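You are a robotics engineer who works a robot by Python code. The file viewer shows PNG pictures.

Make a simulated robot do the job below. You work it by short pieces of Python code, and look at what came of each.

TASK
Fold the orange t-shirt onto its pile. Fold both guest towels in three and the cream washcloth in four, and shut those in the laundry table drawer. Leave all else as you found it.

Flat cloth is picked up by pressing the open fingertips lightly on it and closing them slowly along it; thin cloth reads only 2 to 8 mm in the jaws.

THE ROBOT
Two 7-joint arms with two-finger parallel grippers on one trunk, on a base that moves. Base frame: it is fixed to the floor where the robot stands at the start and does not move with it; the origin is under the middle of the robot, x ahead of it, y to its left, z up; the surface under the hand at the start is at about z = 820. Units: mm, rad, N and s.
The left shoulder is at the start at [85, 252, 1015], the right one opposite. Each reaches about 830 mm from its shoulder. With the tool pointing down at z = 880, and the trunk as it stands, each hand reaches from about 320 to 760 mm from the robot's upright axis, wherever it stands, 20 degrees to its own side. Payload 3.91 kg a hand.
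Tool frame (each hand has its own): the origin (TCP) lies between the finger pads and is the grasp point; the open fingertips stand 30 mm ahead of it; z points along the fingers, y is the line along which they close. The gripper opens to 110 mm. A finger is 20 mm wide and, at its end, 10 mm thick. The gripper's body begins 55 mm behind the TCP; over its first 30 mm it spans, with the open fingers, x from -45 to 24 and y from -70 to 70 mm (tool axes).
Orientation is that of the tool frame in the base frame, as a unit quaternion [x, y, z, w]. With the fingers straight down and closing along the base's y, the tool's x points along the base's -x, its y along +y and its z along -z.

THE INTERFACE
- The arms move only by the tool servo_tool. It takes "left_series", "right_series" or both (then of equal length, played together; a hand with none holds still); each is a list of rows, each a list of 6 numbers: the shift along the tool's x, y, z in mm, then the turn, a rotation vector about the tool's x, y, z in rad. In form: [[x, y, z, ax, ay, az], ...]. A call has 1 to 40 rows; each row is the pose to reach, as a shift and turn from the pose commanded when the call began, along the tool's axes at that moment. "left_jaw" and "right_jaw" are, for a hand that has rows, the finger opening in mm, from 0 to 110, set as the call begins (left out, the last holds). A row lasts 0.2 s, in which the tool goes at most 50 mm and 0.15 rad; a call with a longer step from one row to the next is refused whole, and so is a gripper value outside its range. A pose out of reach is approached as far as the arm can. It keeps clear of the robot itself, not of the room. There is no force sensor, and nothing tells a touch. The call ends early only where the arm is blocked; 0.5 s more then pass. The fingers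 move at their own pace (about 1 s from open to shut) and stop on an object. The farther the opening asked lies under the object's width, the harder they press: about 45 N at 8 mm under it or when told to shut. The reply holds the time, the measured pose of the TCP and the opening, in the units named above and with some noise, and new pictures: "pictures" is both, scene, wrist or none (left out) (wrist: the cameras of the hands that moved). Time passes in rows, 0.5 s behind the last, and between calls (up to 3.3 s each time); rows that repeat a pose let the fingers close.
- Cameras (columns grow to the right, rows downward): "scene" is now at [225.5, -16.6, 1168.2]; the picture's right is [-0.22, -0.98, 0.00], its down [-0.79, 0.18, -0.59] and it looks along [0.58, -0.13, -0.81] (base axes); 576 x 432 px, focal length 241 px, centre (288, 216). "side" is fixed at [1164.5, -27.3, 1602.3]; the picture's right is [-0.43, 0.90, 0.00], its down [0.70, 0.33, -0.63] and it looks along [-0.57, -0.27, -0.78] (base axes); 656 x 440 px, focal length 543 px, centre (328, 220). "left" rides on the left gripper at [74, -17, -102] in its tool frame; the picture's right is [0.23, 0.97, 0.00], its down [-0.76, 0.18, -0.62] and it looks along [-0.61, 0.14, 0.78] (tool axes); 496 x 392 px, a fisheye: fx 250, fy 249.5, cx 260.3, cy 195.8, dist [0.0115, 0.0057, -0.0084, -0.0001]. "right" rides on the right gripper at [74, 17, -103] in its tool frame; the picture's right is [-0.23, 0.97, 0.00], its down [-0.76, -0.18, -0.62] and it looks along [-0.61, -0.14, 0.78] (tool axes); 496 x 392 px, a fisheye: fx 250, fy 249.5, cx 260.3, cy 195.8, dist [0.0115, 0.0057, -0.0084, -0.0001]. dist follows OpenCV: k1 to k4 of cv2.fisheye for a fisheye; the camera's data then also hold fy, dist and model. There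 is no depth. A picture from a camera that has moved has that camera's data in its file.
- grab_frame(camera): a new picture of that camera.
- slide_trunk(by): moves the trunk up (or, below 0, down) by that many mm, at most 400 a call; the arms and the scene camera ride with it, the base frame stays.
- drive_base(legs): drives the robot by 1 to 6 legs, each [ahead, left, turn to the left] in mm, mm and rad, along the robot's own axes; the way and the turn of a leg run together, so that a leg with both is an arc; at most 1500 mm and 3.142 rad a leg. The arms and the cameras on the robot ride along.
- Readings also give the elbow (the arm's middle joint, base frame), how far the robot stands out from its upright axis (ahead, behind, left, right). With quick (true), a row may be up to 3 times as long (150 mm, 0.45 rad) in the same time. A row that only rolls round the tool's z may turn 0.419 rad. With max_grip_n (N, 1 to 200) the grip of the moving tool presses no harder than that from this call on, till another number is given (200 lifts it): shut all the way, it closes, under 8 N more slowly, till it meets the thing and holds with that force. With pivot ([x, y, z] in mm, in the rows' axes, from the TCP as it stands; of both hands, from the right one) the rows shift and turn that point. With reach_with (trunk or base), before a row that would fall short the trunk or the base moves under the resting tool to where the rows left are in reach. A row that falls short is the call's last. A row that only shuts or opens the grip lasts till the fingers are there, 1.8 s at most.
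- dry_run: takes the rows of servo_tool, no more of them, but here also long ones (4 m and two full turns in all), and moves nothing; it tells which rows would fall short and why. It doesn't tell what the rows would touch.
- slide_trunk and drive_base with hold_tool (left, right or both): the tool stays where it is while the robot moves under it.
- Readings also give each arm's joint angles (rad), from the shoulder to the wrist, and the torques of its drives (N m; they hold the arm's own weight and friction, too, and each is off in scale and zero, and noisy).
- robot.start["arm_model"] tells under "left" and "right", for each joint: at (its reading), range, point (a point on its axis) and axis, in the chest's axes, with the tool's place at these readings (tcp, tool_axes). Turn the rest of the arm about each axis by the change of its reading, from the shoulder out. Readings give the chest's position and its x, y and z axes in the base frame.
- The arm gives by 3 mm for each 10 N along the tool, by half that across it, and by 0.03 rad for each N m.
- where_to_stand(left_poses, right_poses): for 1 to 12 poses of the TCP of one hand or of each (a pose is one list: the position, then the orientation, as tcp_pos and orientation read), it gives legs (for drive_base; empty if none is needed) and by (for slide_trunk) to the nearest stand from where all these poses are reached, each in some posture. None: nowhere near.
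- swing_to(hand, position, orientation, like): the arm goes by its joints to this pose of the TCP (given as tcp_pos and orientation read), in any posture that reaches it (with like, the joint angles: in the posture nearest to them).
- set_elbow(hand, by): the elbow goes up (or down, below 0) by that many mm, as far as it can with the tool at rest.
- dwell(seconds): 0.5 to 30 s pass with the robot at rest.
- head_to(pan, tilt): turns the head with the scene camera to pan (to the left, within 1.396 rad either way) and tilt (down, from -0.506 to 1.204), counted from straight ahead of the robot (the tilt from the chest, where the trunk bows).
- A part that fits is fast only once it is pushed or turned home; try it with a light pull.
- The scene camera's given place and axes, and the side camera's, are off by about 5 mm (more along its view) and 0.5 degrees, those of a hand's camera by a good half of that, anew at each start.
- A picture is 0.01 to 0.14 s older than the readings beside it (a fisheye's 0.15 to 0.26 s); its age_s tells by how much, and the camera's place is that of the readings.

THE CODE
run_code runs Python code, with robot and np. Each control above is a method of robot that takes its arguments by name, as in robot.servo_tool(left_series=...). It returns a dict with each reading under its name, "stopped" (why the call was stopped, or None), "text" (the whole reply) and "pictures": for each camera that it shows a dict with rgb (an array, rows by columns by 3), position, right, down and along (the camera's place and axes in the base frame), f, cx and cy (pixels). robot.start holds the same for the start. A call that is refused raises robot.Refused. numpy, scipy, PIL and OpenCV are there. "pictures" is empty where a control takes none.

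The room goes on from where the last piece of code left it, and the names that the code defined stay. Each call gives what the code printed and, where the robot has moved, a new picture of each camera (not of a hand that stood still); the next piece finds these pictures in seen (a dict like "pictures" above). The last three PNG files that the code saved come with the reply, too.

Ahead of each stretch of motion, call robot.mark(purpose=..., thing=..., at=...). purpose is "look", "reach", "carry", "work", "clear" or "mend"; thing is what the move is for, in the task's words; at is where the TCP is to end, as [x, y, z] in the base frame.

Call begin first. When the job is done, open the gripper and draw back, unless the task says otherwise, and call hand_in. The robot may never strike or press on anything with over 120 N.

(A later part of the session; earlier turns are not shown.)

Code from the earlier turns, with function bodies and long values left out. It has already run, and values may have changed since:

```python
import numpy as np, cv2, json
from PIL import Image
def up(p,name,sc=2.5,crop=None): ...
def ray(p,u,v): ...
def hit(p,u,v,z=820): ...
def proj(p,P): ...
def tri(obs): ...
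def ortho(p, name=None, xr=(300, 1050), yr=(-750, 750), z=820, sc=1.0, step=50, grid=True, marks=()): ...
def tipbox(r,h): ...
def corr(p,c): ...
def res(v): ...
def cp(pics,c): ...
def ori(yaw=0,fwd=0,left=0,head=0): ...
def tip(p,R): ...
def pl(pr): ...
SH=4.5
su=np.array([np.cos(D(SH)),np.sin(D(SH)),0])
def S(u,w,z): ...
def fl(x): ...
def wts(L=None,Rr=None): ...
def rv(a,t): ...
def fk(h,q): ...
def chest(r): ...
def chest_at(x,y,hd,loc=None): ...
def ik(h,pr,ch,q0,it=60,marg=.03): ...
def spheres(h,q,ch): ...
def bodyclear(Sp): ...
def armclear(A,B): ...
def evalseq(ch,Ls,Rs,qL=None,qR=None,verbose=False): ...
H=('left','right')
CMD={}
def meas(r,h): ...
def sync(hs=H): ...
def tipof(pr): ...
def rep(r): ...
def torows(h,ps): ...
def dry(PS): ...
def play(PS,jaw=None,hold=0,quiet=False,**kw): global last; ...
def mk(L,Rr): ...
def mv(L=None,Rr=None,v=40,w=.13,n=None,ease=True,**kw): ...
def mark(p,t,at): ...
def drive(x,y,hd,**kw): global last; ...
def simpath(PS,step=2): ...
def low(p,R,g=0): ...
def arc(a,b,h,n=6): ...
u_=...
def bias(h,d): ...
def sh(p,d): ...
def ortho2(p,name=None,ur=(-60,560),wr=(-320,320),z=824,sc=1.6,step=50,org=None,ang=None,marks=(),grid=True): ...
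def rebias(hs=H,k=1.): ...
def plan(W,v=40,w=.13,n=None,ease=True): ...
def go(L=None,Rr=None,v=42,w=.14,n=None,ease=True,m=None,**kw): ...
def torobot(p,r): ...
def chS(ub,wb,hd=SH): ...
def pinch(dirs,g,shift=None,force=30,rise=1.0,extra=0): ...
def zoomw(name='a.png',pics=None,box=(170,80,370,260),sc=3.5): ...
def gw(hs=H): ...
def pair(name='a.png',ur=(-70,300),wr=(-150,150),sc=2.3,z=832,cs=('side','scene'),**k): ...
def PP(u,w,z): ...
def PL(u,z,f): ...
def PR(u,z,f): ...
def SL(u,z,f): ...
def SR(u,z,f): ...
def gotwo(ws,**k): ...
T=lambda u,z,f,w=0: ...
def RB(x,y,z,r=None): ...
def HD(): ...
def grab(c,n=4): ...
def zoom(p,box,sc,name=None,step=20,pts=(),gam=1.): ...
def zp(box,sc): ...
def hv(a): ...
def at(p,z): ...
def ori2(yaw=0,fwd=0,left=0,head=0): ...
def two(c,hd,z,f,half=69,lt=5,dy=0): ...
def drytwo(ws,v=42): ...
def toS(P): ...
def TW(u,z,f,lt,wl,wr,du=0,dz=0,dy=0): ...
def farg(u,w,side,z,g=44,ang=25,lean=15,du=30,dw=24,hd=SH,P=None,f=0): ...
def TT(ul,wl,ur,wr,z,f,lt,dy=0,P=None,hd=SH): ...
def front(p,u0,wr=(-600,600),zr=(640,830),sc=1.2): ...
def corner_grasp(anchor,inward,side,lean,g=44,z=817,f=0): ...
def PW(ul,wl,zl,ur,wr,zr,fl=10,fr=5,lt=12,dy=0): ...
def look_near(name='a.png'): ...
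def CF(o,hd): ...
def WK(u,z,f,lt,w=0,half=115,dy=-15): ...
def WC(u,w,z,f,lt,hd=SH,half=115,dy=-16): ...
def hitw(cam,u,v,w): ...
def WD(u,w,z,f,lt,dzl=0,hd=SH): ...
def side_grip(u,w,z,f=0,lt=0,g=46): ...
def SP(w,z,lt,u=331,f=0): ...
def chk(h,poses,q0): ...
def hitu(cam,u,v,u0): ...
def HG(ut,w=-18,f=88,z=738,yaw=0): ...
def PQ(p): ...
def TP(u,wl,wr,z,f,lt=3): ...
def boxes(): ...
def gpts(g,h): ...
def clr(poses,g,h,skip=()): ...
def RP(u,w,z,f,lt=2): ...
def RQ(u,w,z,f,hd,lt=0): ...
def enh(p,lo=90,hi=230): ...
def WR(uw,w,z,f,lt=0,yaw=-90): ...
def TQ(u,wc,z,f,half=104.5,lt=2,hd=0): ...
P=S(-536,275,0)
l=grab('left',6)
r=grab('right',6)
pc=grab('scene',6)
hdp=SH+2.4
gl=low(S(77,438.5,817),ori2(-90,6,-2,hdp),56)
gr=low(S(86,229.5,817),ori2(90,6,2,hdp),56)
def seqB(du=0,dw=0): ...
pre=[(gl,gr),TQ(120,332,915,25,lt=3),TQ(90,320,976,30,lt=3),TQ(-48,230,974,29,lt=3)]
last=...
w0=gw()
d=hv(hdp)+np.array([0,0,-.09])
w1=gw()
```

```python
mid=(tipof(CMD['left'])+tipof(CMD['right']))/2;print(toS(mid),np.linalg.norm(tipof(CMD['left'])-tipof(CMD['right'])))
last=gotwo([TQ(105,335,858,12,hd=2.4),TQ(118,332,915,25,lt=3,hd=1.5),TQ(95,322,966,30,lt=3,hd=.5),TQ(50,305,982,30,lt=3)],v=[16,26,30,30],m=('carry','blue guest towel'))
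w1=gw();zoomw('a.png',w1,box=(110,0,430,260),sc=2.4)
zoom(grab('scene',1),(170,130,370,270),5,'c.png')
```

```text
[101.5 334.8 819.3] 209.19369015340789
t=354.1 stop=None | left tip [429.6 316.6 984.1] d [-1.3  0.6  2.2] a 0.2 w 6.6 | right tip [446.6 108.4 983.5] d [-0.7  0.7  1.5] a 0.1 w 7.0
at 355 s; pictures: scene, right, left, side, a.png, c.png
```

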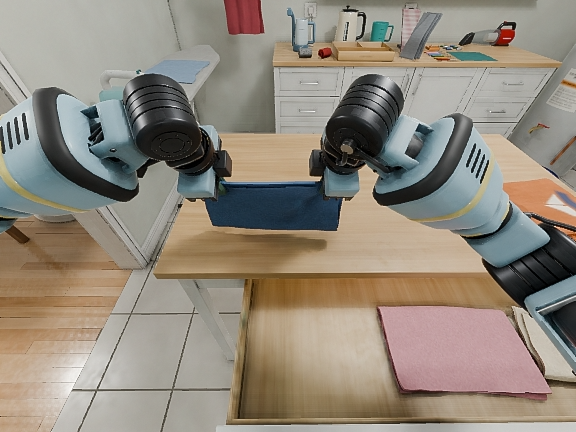

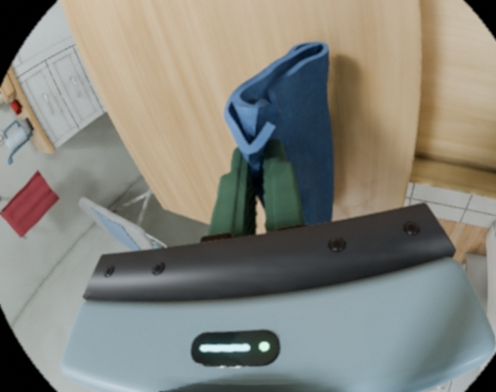

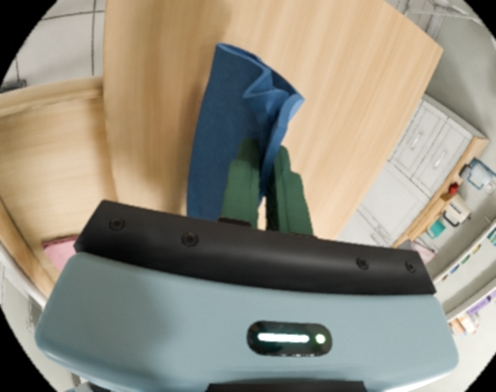

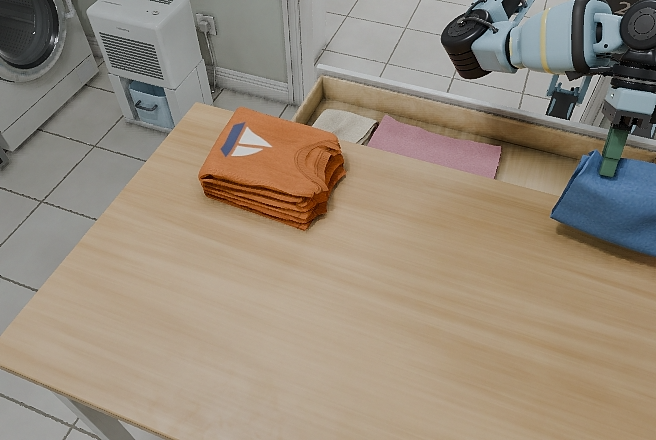

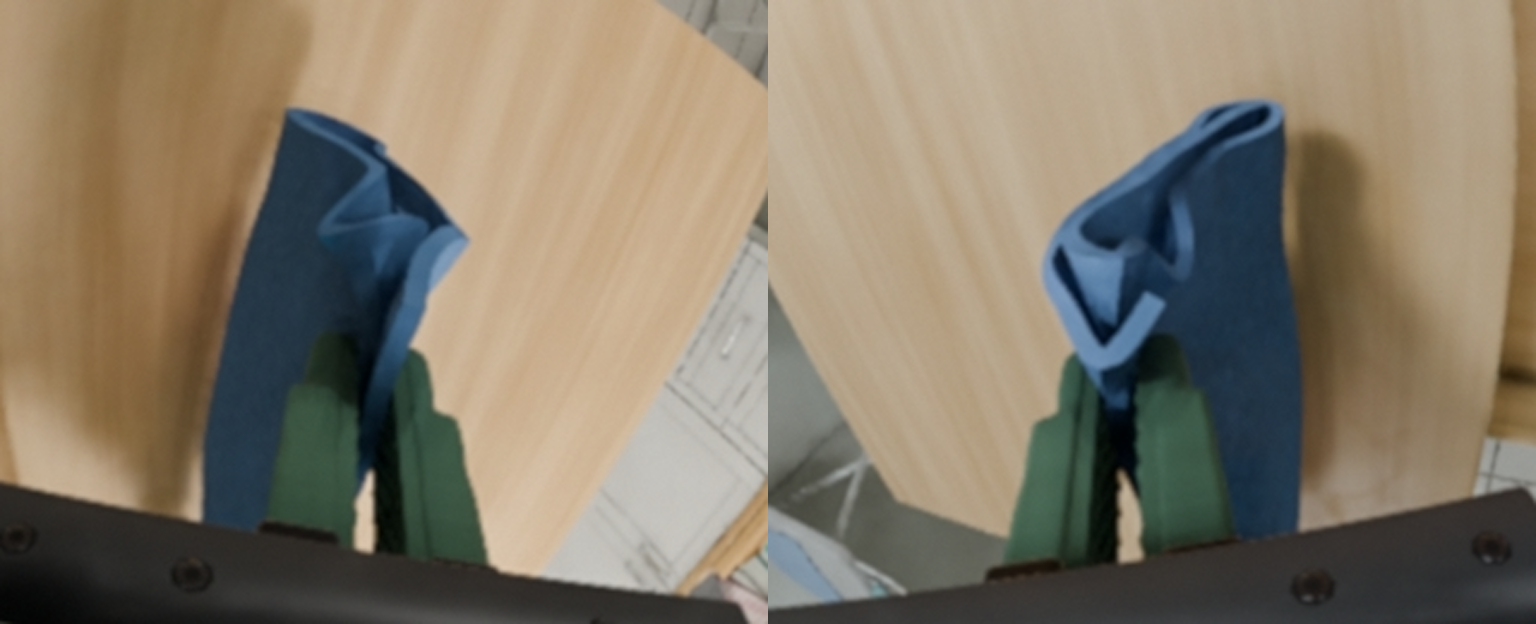

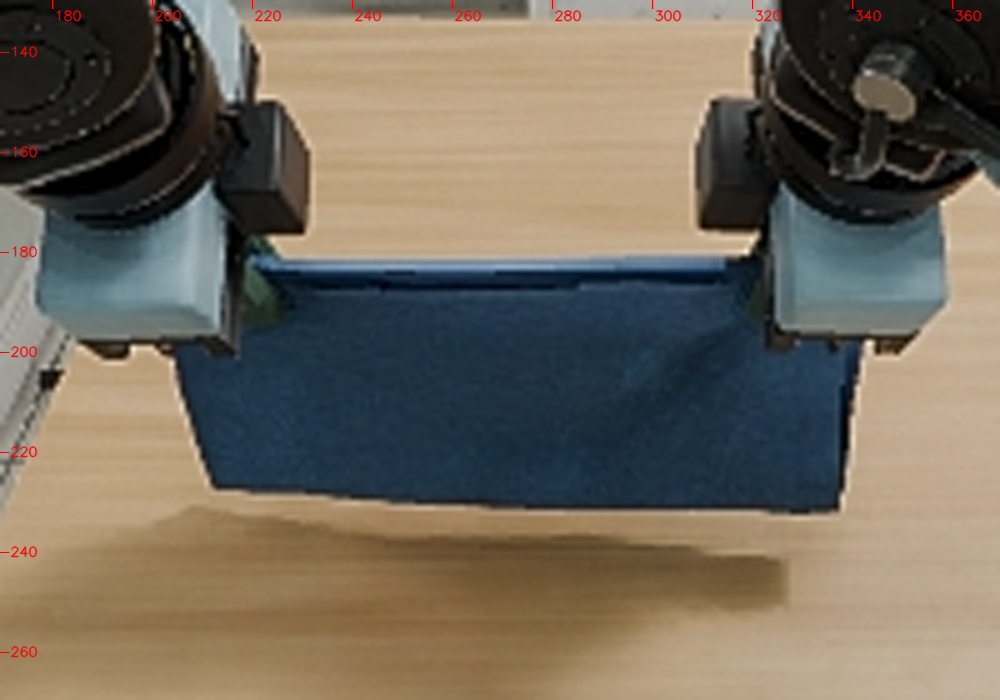

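```python
mark('carry','blue guest towel',S(-215,318,760))
P=S(-583,200,0);last=drive(P[0],P[1],SH)
print(toS(np.r_[last['robot x, y, heading'][:2],0]),[toS(tipof(CMD[h])).round() for h in H])
ps=grab('side',1);pc=grab('scene',1);l=grab('left',1);r=grab('right',1)
zoom(pc,(170,170,370,260),6,'a.png');zoom(ps,(480,100,656,260),5,'b.png')
Image.fromarray(np.hstack([cv2.resize(l['rgb'][0:160,170:330],None,fx=4.5,fy=4.5,interpolation=cv2.INTER_CUBIC),cv2.resize(r['rgb'][0:160,200:360],None,fx=4.5,fy=4.5,interpolation=cv2.INTER_CUBIC)])).save('c.png')
```

```text
None [-187.0, 58.8, 0.079] [-139.4, 59.9, 1131.3]
t=357.3 stop=None | left tip [390.9 221.9 984.2] d [0. 0. 0.] a 0.0 w 6.6 | right tip [407.4  14.7 984.9] d [0. 0. 0.] a 0.0 w 7.0 
[-586.2  201.6    0. ] [array([  3., 319., 984.]), array([  3., 111., 985.])]
at 358 s; pictures: scene, right, left, side, a.png, b.png, c.png
```

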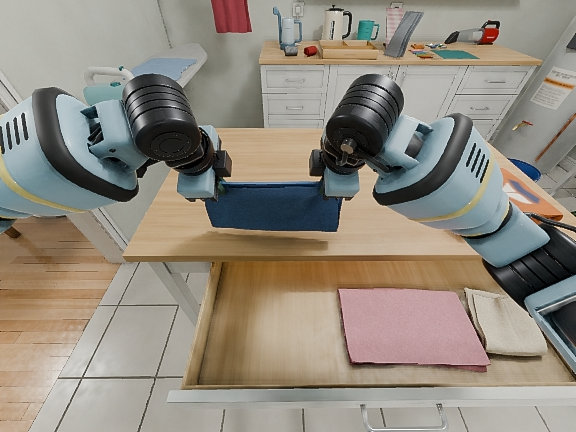

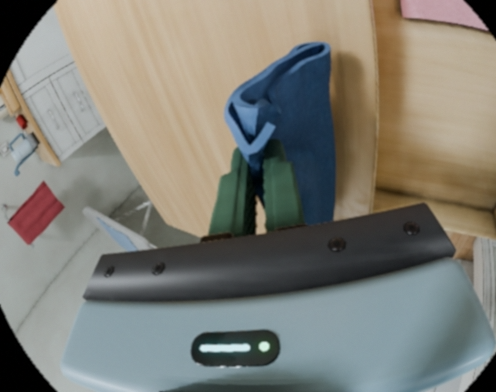

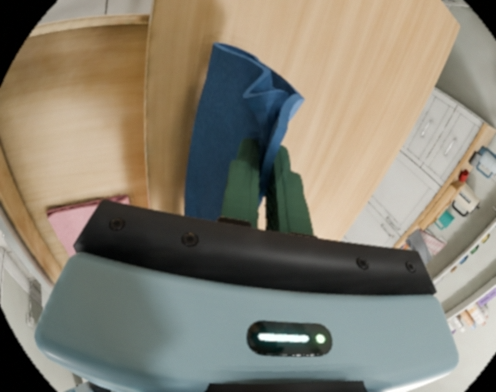

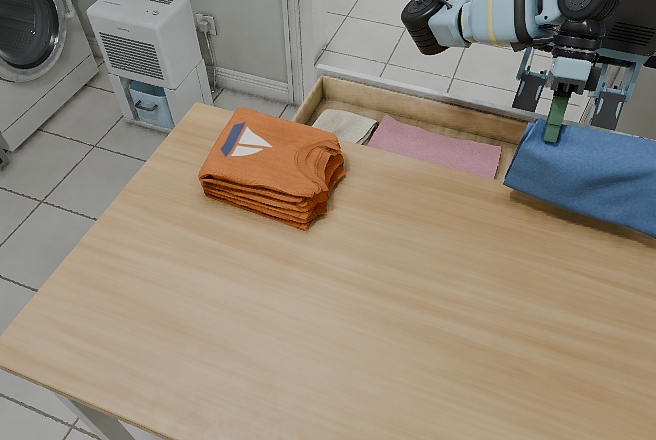

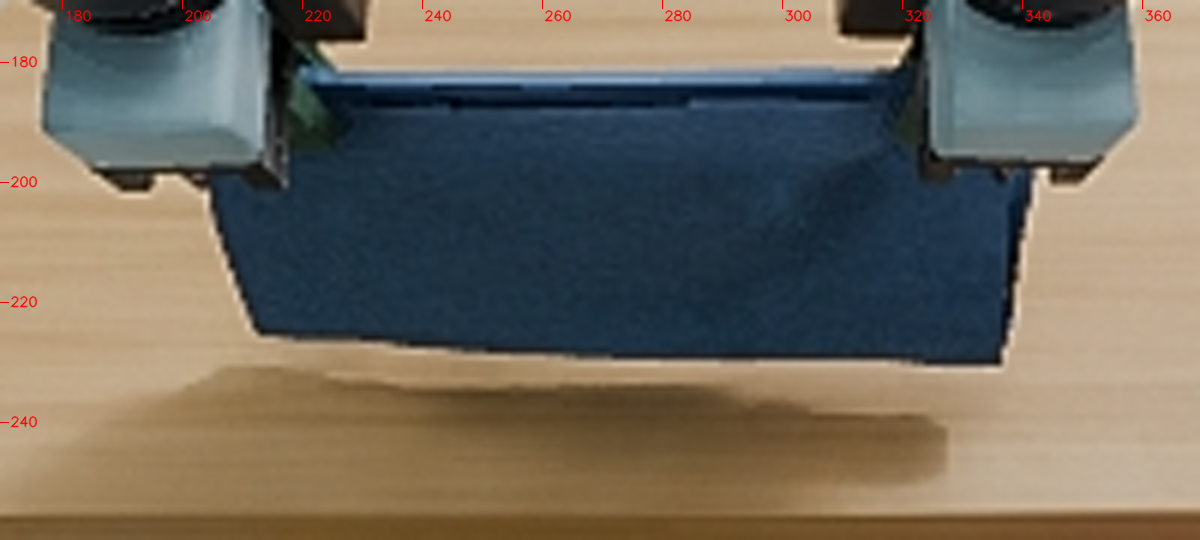

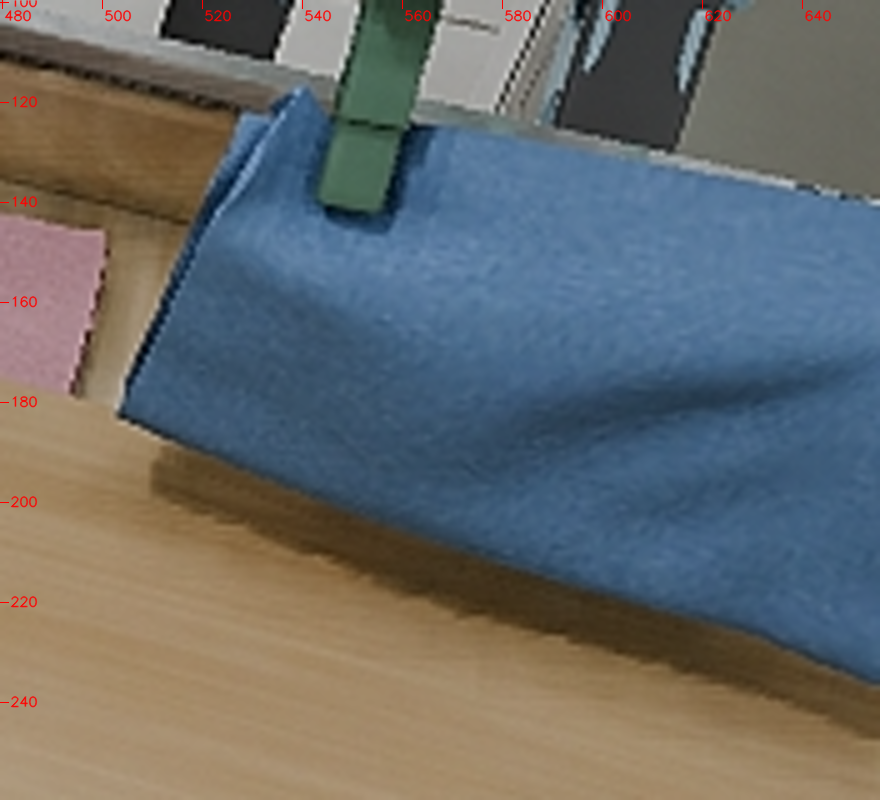

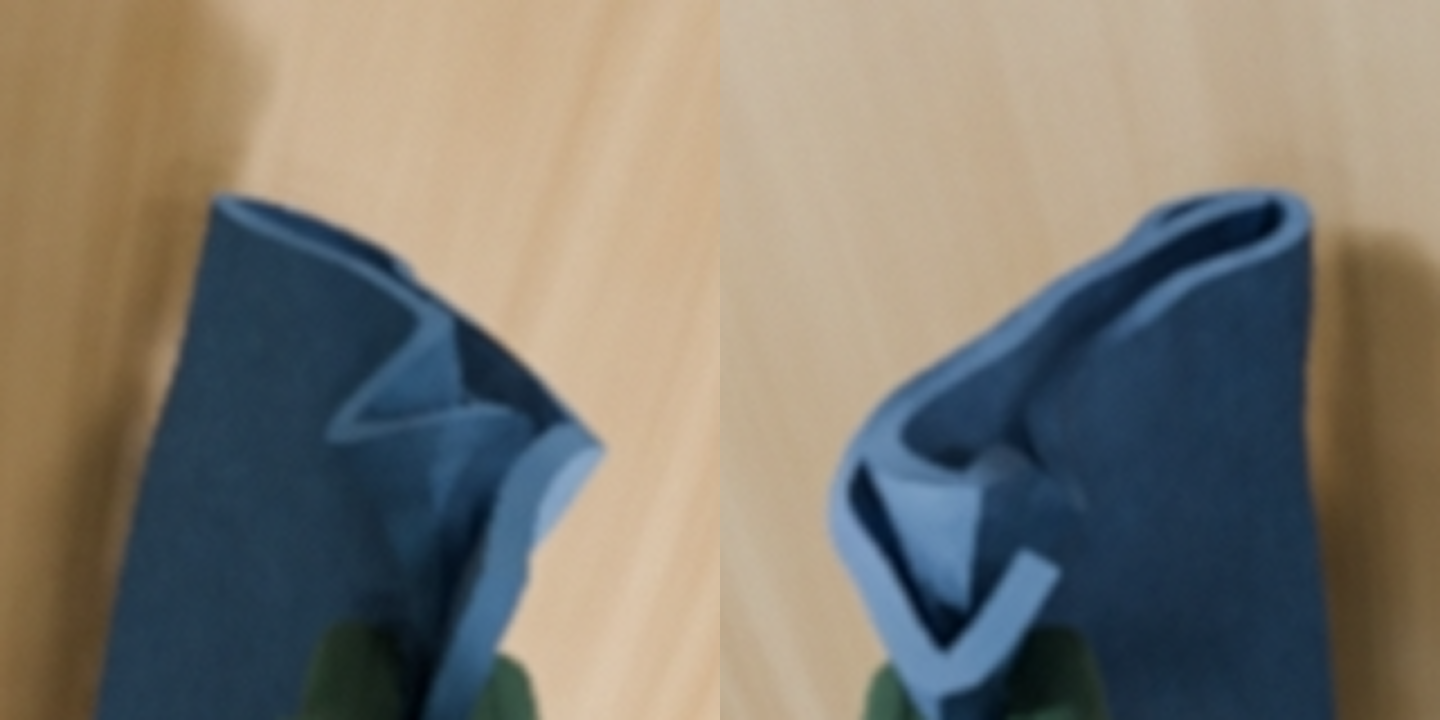

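```python
tL=toS(tri([(pc,212.3,225),(l,170+216/4.5,196/4.5)])[0]);tR=toS(tri([(pc,336.3,230),(ps,503,182.5),(r,200+(1300-720)/4.5,200/4.5)])[0]);print(tL.round(),tR.round(),[toS(tipof(meas(last,h))).round(1) for h in H])
print('wall',toS(hit(pc,198,385,707)).round(),toS(hit(pc,223,263,707)).round(),'pink end',toS(hit(pc,339,290,712)).round(),toS(hit(pc,351,363,712)).round())
```

```text
[  9. 366. 865.] [ -7.  69. 856.] [array([  2.7, 318.9, 984.2]), array([  2.9, 111. , 984.9])]
wall [-285.  368.  707.] [  5. 369. 707.] pink end [-83.  52. 712.] [-250.   52.  712.]
at 358 s; pictures: none, as the robot has not moved
```

```python
WB=209.5
Wa=[TQ(-52,212,976,30,lt=3),TQ(-86,WB,935,31,lt=1),TQ(-85,WB,853,38,lt=0)]
Wb=[TQ(-112,WB,834,38,lt=0),TQ(-145,WB,809,36,lt=0),TQ(-171,WB,784,31,lt=0),TQ(-182,WB,769,27,lt=0)]
lay=Wa+Wb+[TQ(-200,WB,750,20,lt=0),TQ(-210,WB,730,11,lt=0),TQ(-240,WB,740,0,lt=0),TQ(-240,WB,765,0,lt=0)]
PS=plan(mk([a[0] for a in lay],[a[1] for a in lay]),30,.14);r_=robot.dry_run(**{h+'_series':torows(h,p[:40]) for h,p in PS.items()});print(r_['text'][:400],clr(PS['left'],8,'left'))
assert 'every row' in r_['text']
last=gotwo(Wa,v=28,m=('carry','blue guest towel'))
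PS={'left':[a[0] for a in Wb],'right':[a[1] for a in Wb]};r_=robot.dry_run(**{h+'_series':torows(h,p) for h,p in PS.items()});assert 'every row' in r_['text'],r_['text']
last=play(PS)
w1=gw();zoomw('a.png',w1,box=(90,0,430,260),sc=2.3)
pc=grab('scene',2);zoom(pc,(160,240,450,420),4.5,'c.png')
```

```text
every row is in reach {'panel': 15, 'fwall': 29, 'floor': 21}
t=361.7 stop=None | left tip [300.  209.4 851.8] d [-3.8 -0.6 -1.1] a 0.3 w 6.5 | right tip [321.3   4.2 853.1] d [1.2 2.3 0.2] a 0.3 w 6.9 
t=363.4 stop=None | left tip [205.4 202.2 770.9] d [-1.9 -0.4  1.8] a 0.4 w 6.5 | right tip [223.8  -5.  769.6] d [0.2 0.7 0.5] a 0.4 w 6.1
at 363 s; pictures: scene, right, left, side, a.png, c.png
```

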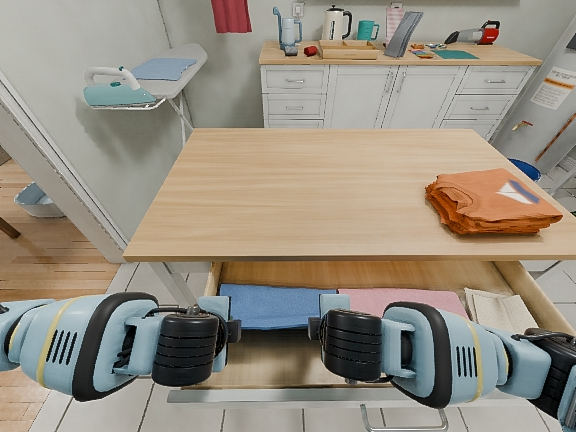

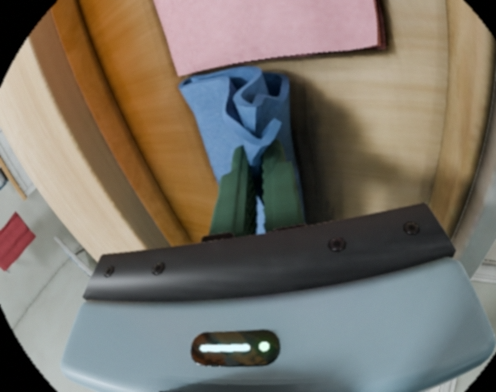

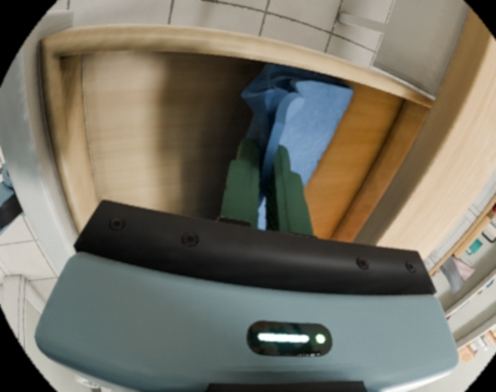

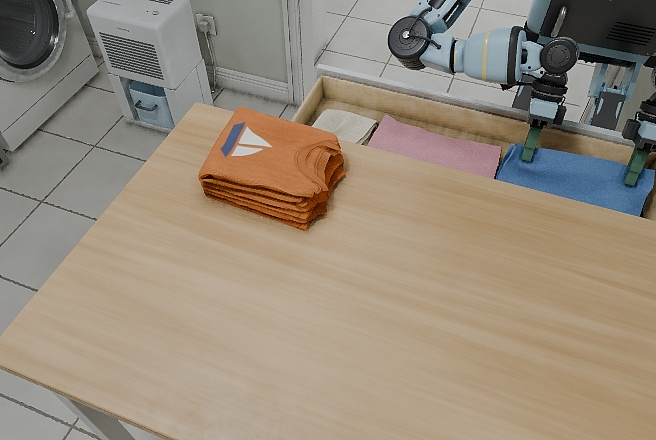

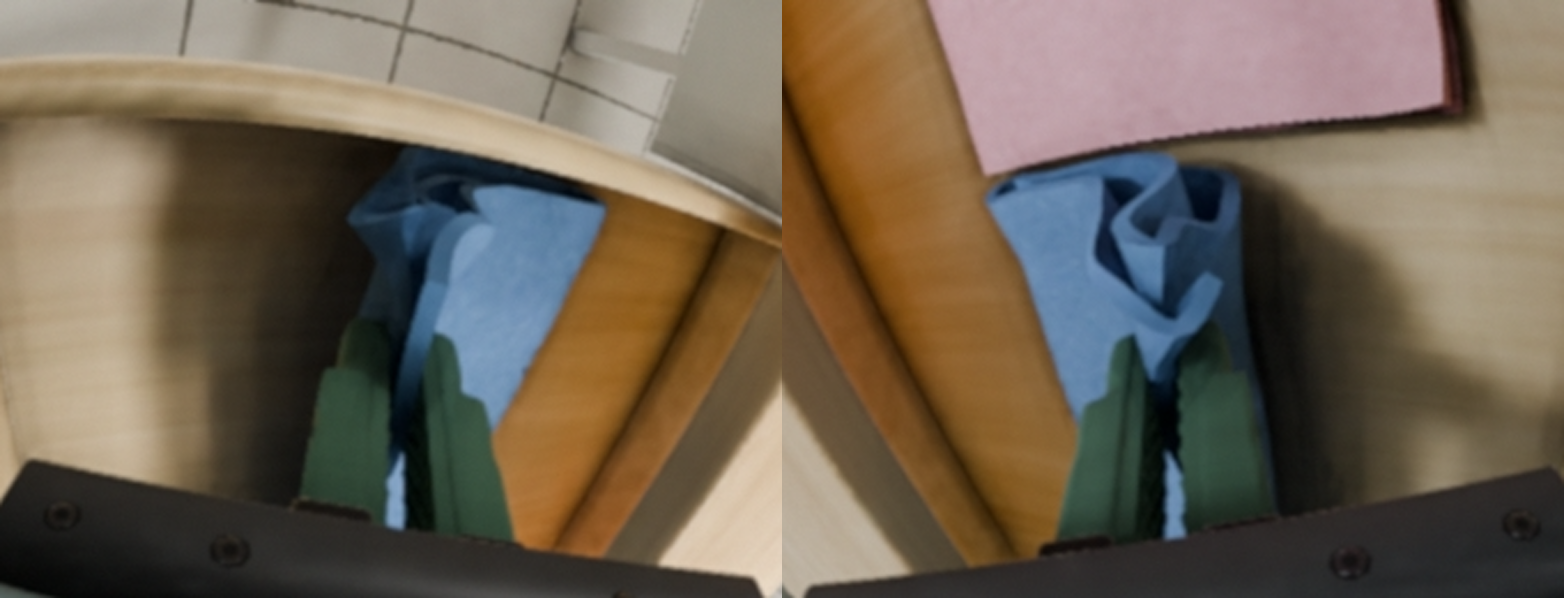

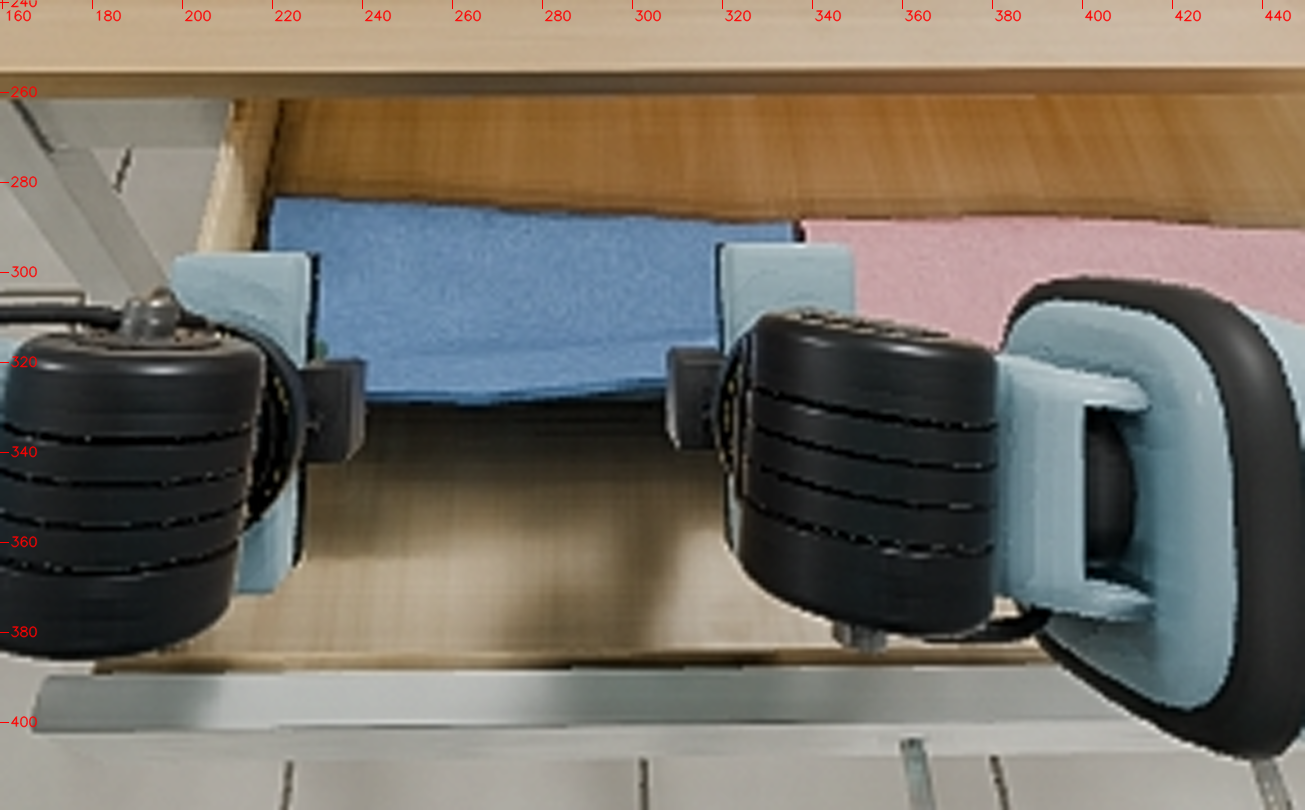

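```python
a=toS(hit(pc,220,283,716));b=toS(hit(pc,335,289,716));print(a.round(),b.round())
ut=-207
Wc=[TQ(-197,WB,750,20,lt=0),TQ(ut,WB,730,11,lt=0)]
last=gotwo(Wc,v=18,m=('carry','blue guest towel'))
w1=gw();zoomw('a.png',w1,box=(90,0,430,260),sc=2.3)
zoom(grab('side',2),(480,100,656,230),6,'b.png')
```

```text
[-63. 363. 716.] [-82.  62. 716.]
t=364.8 stop=None | left tip [179.8 199.6 730.4] d [-2.7 -0.9  0.4] a 0.5 w 6.5 | right tip [198.2  -6.3 729.5] d [-0.6  1.5 -0.5] a 0.3 w 6.0
at 365 s; pictures: scene, right, left, side, a.png, b.png
```

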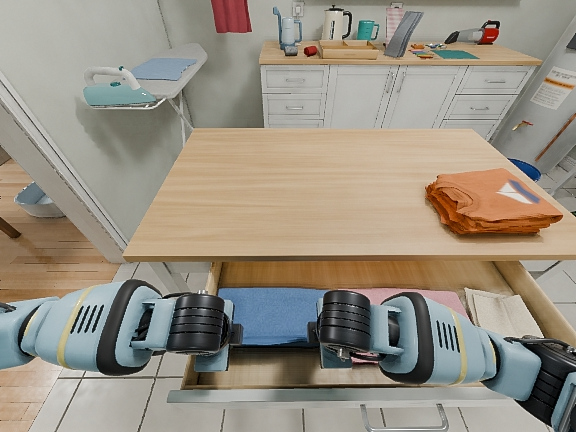

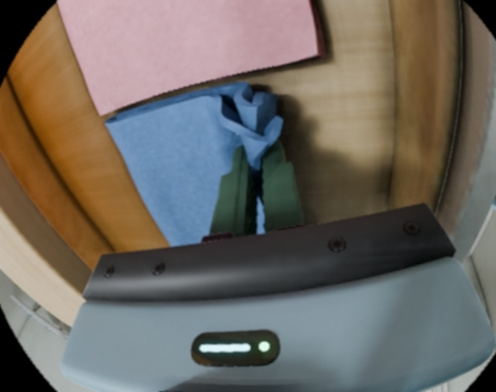

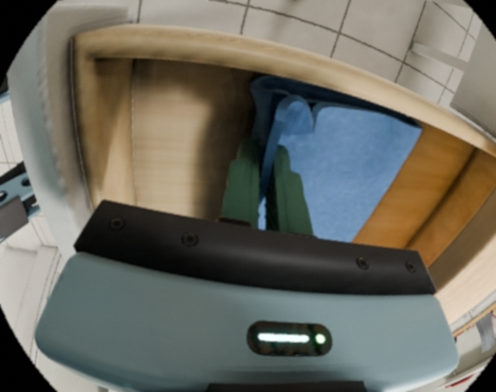

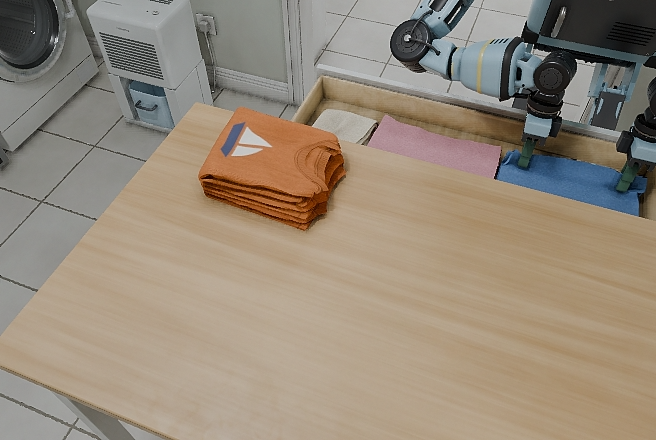

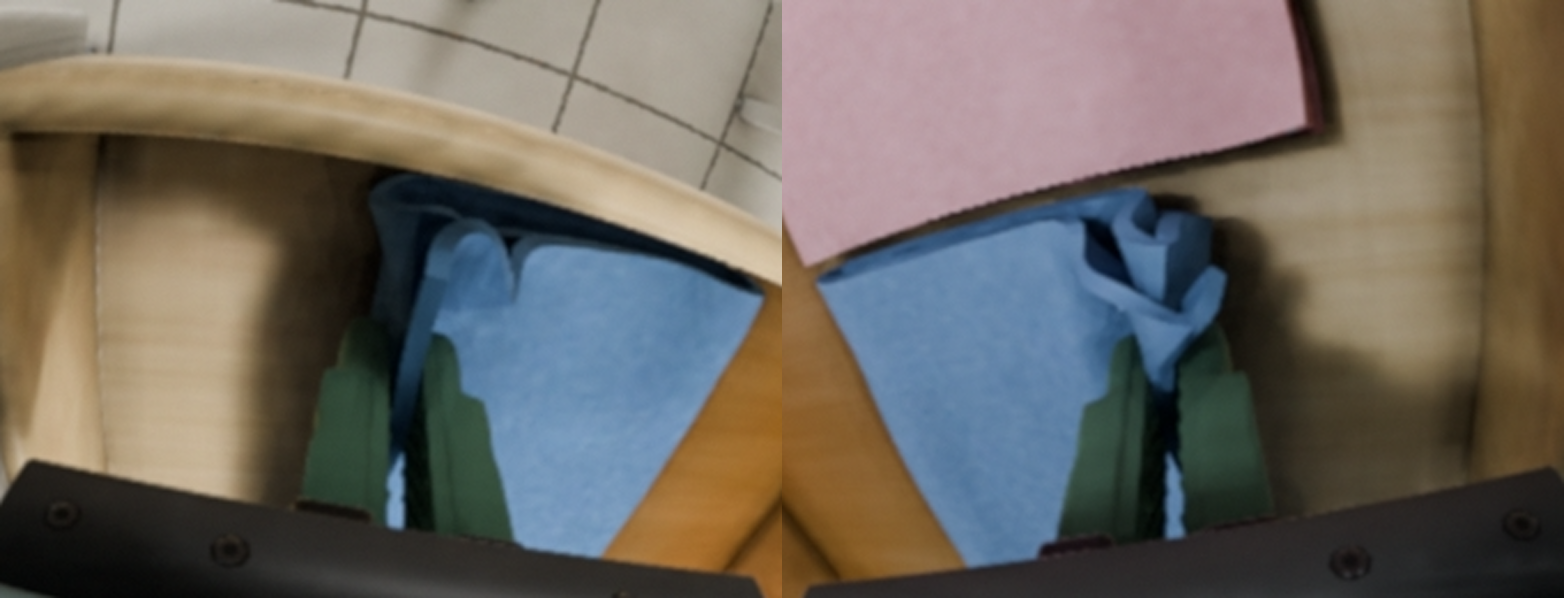

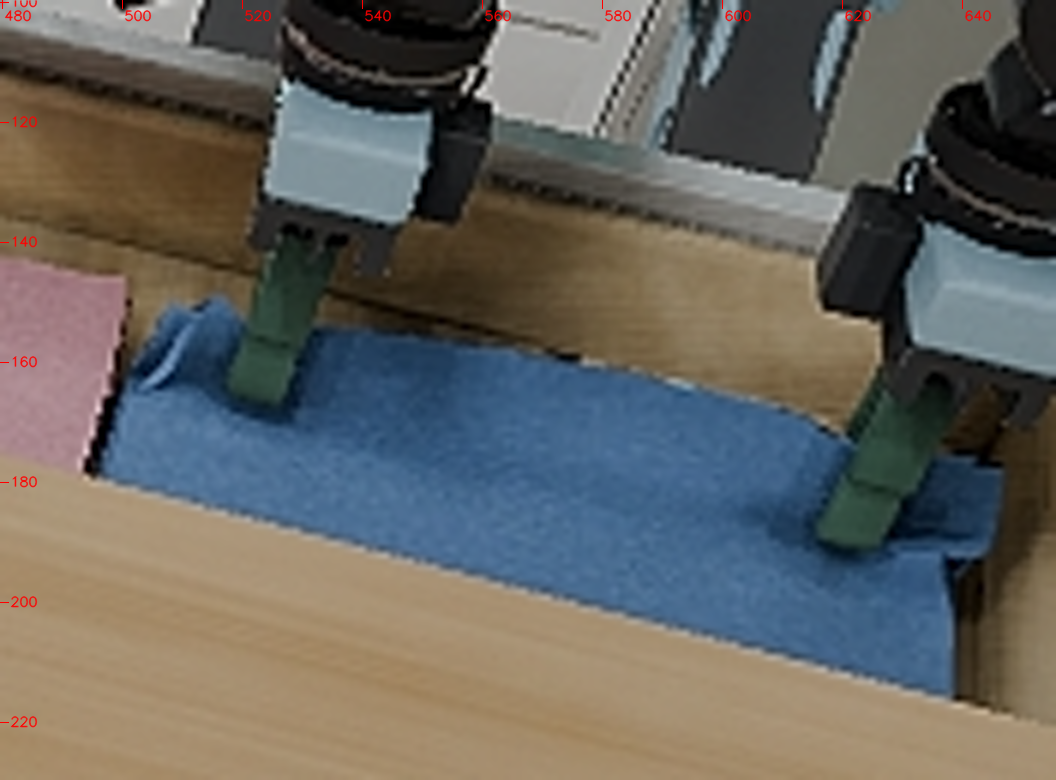

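```python
Wd=[TQ(ut-2,WB,733,9,lt=0),TQ(ut-16,WB,736,4,lt=0),TQ(ut-33,WB,739,0,lt=0),TQ(ut-37,WB,765,0,lt=0),TQ(ut-14,WB,802,6,lt=1)]
print([clr([w[0]],46,'left') for w in Wd])
last=gotwo(Wd,v=[4,9,10,25,35],w=.1,ease=False,jaw=46,m=('clear','blue guest towel'))
w1={h:grab(h,4) for h in H};zoomw('a.png',w1,box=(90,0,430,260),sc=2.3)
zoom(grab('side',2),(480,100,656,230),6,'b.png')
```

```text
[{'panel': 23, 'fwall': 36, 'floor': 22}, {'panel': 29, 'fwall': 27, 'floor': 28}, {'panel': 23, 'fwall': 13, 'floor': 33}, {'panel': 20, 'fwall': 17}, {}]
t=366.6 stop=None | left tip [167.6 200.7 800.2] d [-0.6  1.2 -1.8] a 0.2 w 46.4 | right tip [183.6 -10.4 802.4] d [-1.1 -1.6  0.4] a 0.2 w 46.1
at 367 s; pictures: scene, right, left, side, a.png, b.png
```

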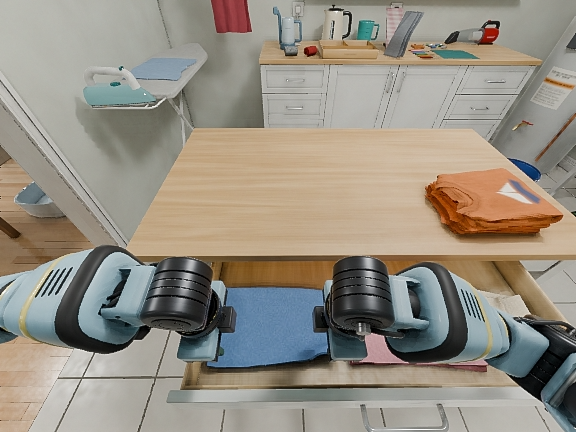

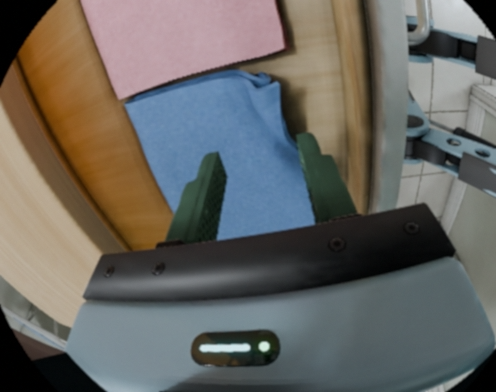

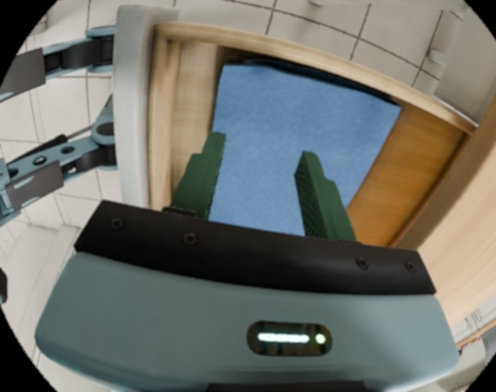

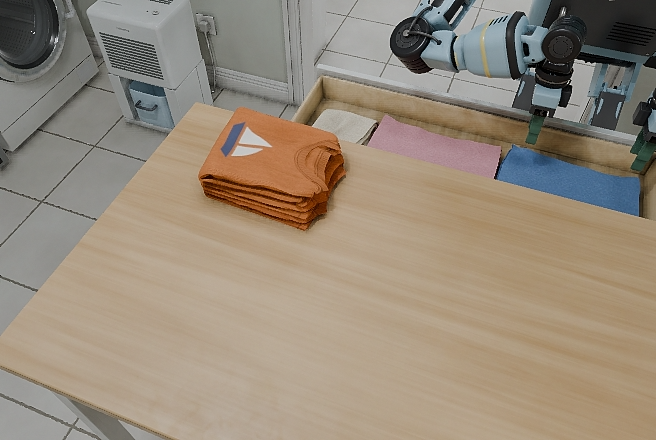

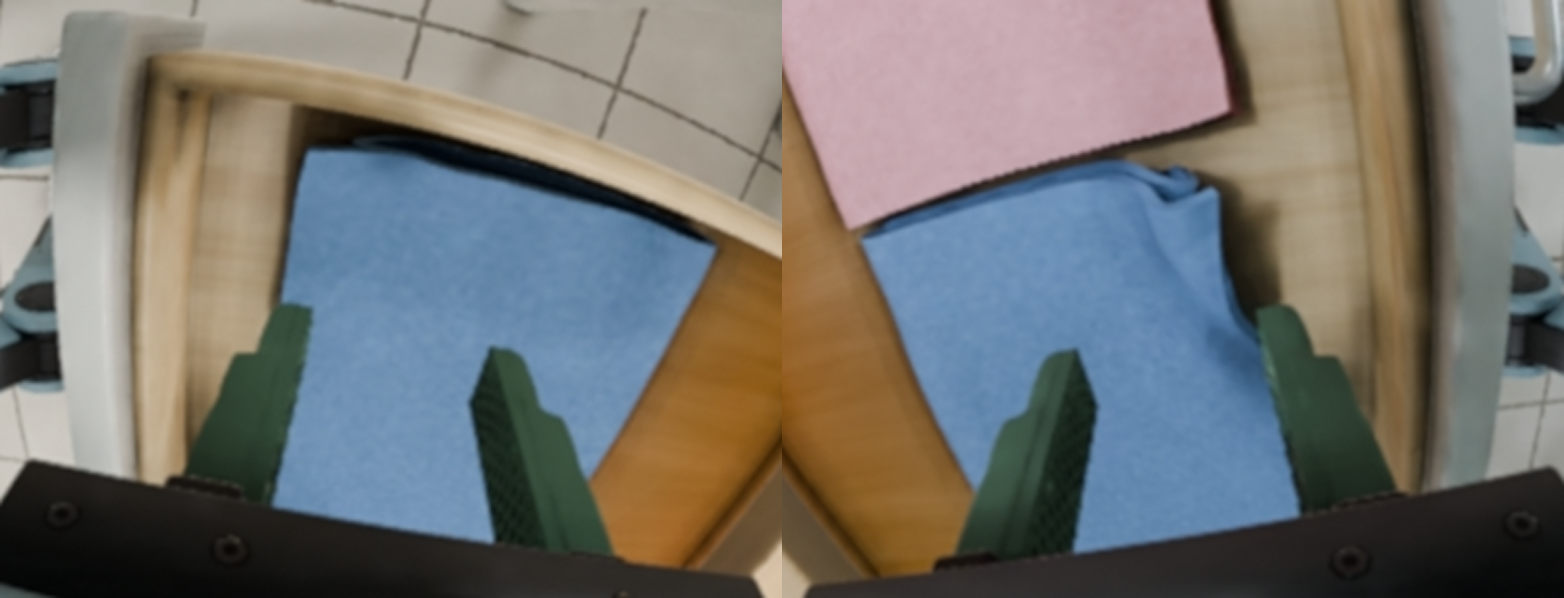

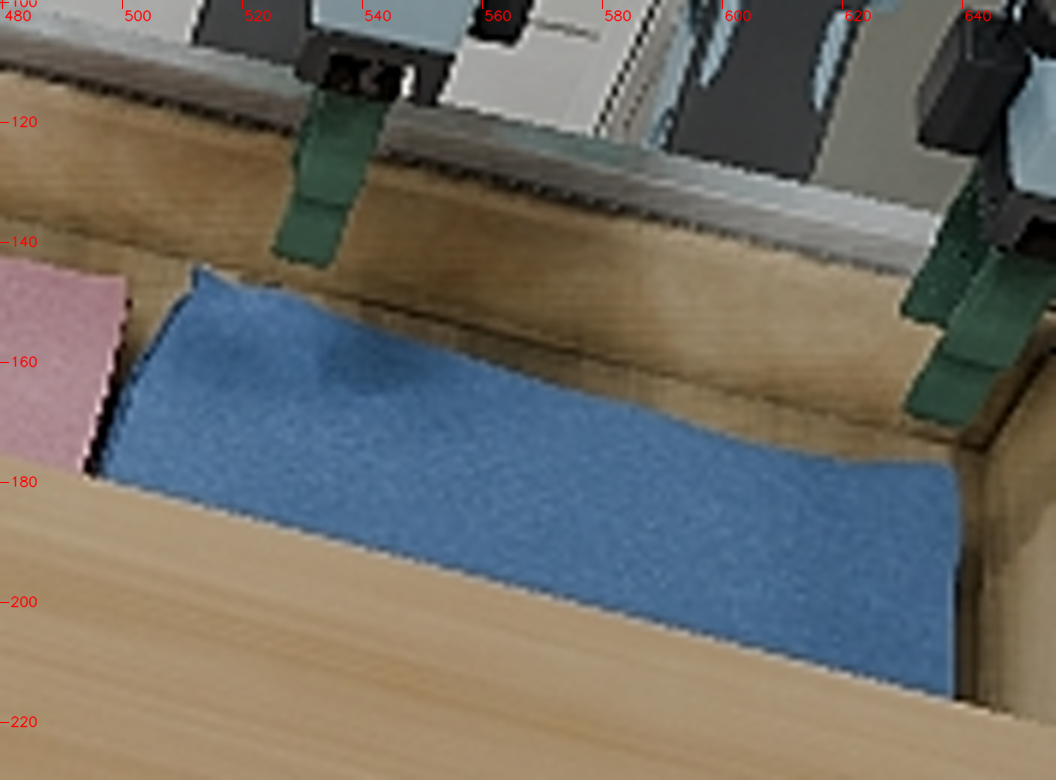

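```python
r=grab('right',12);pc=grab('scene',12);ps=grab('side',12);l=grab('left',8)
def enh2(p,g=.6):
    q=dict(p);q['rgb']=(255*(p['rgb']/255.)**g).astype(np.uint8);return q
zoom(enh2(r),(200,55,320,165),9,'a.png');zoom(enh2(pc),(195,330,365,385),8,'b.png')
t=tri([(r,279,81.5),(ps,512.5,143.5)]);print(toS(t[0]).round(),t[1])
Image.fromarray(np.hstack([ortho2(enh2(l),None,ur=(-290,-50),wr=(200,390),z=722,sc=3.6),ortho2(enh2(r),None,ur=(-290,-50),wr=(20,210),z=722,sc=3.6)])).save('c.png')
```

```text
[-240.   74.  750.] [0.3, 0.3]
at 367 s; pictures: a.png, b.png, c.png
```

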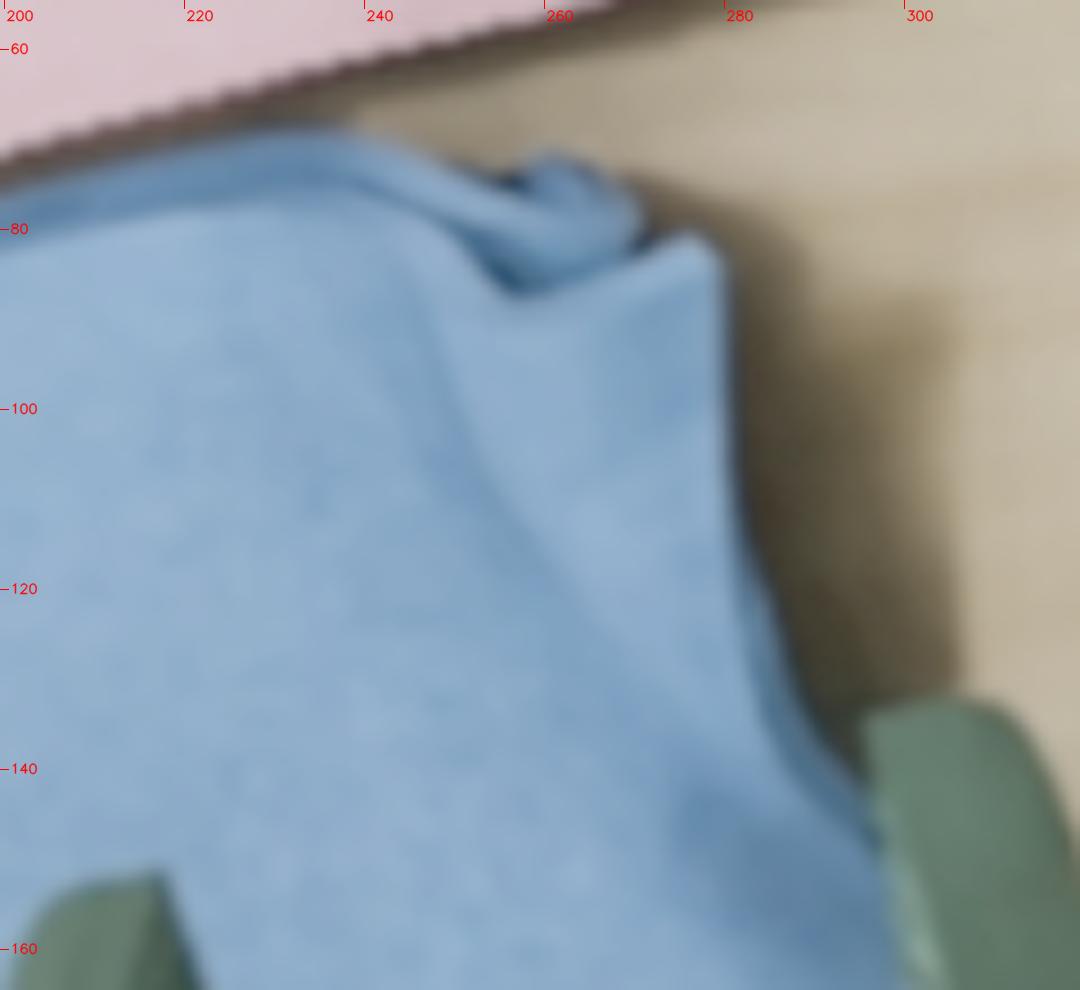

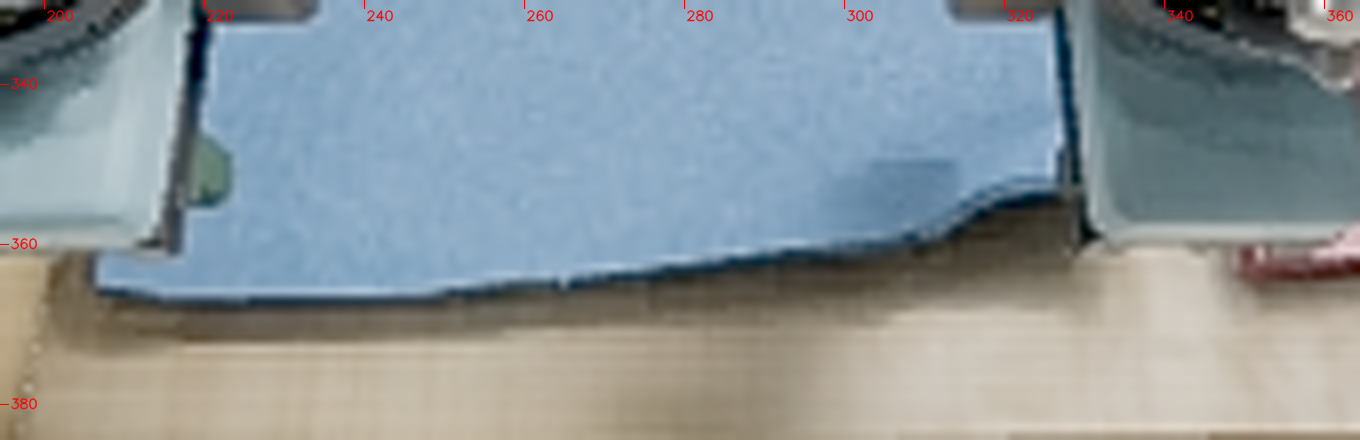

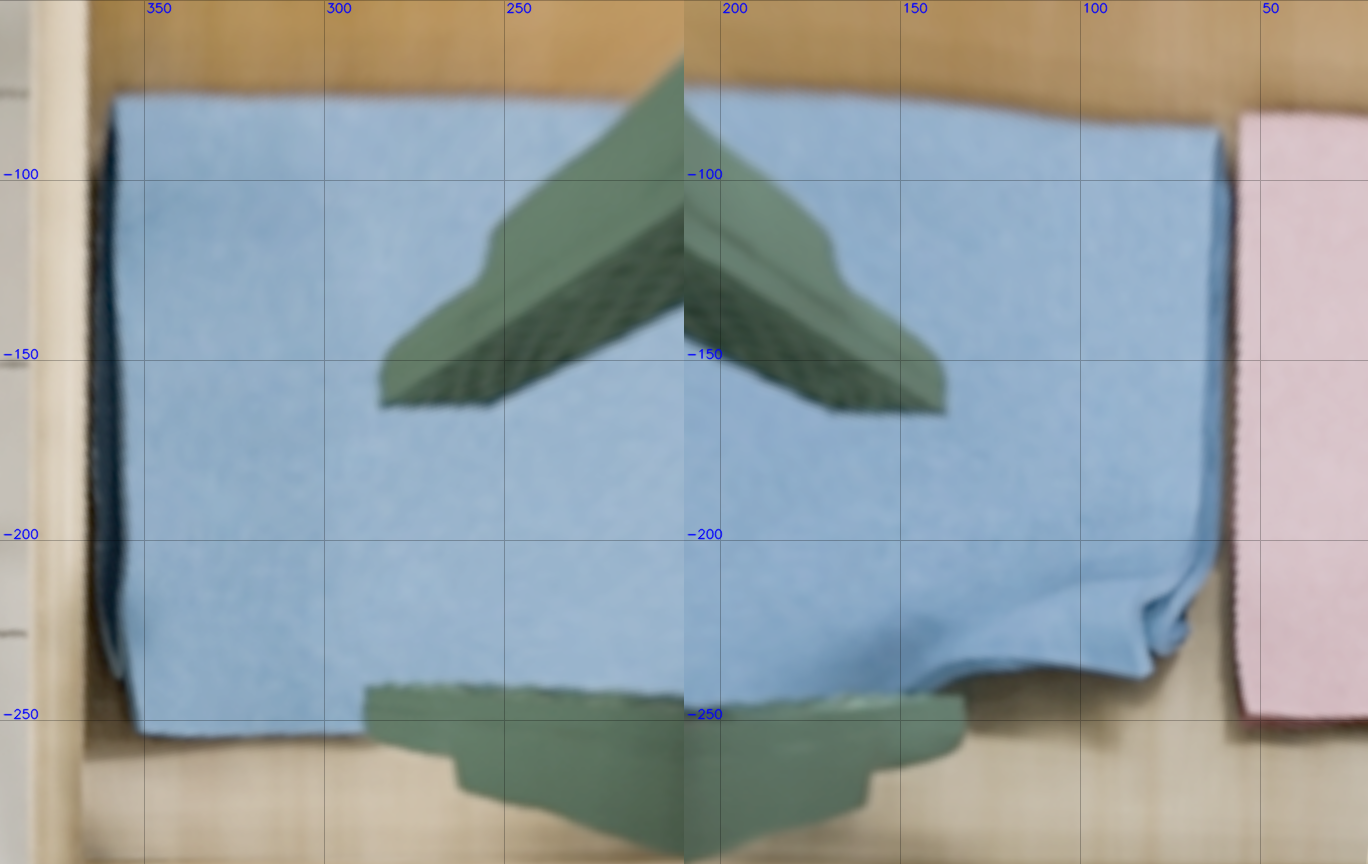

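```python
P1=tip(S(-222,92,778),ori2(90,8,33,SH))
print(clr([P1],46,'right'))
last=go(None,[P1],v=30,m=('look','blue guest towel'))
r=grab('right',12);zoom(enh2(r),(190,20,340,160),7.5,'a.png')
pc=grab('scene',8);zoom(enh2(pc),(280,320,380,385),10,'b.png')
```

```text
{'panel': 39, 'fwall': 35}
t=368.2 stop=None | left tip [167.5 200.5 800. ] d [-0.7  1.  -2. ] a 0.2 w 46.4 | right tip [183.1 -21.  778.2] d [-1.4  0.9  0.2] a 0.3 w 46.1
at 368 s; pictures: scene, right, side, a.png, b.png
```

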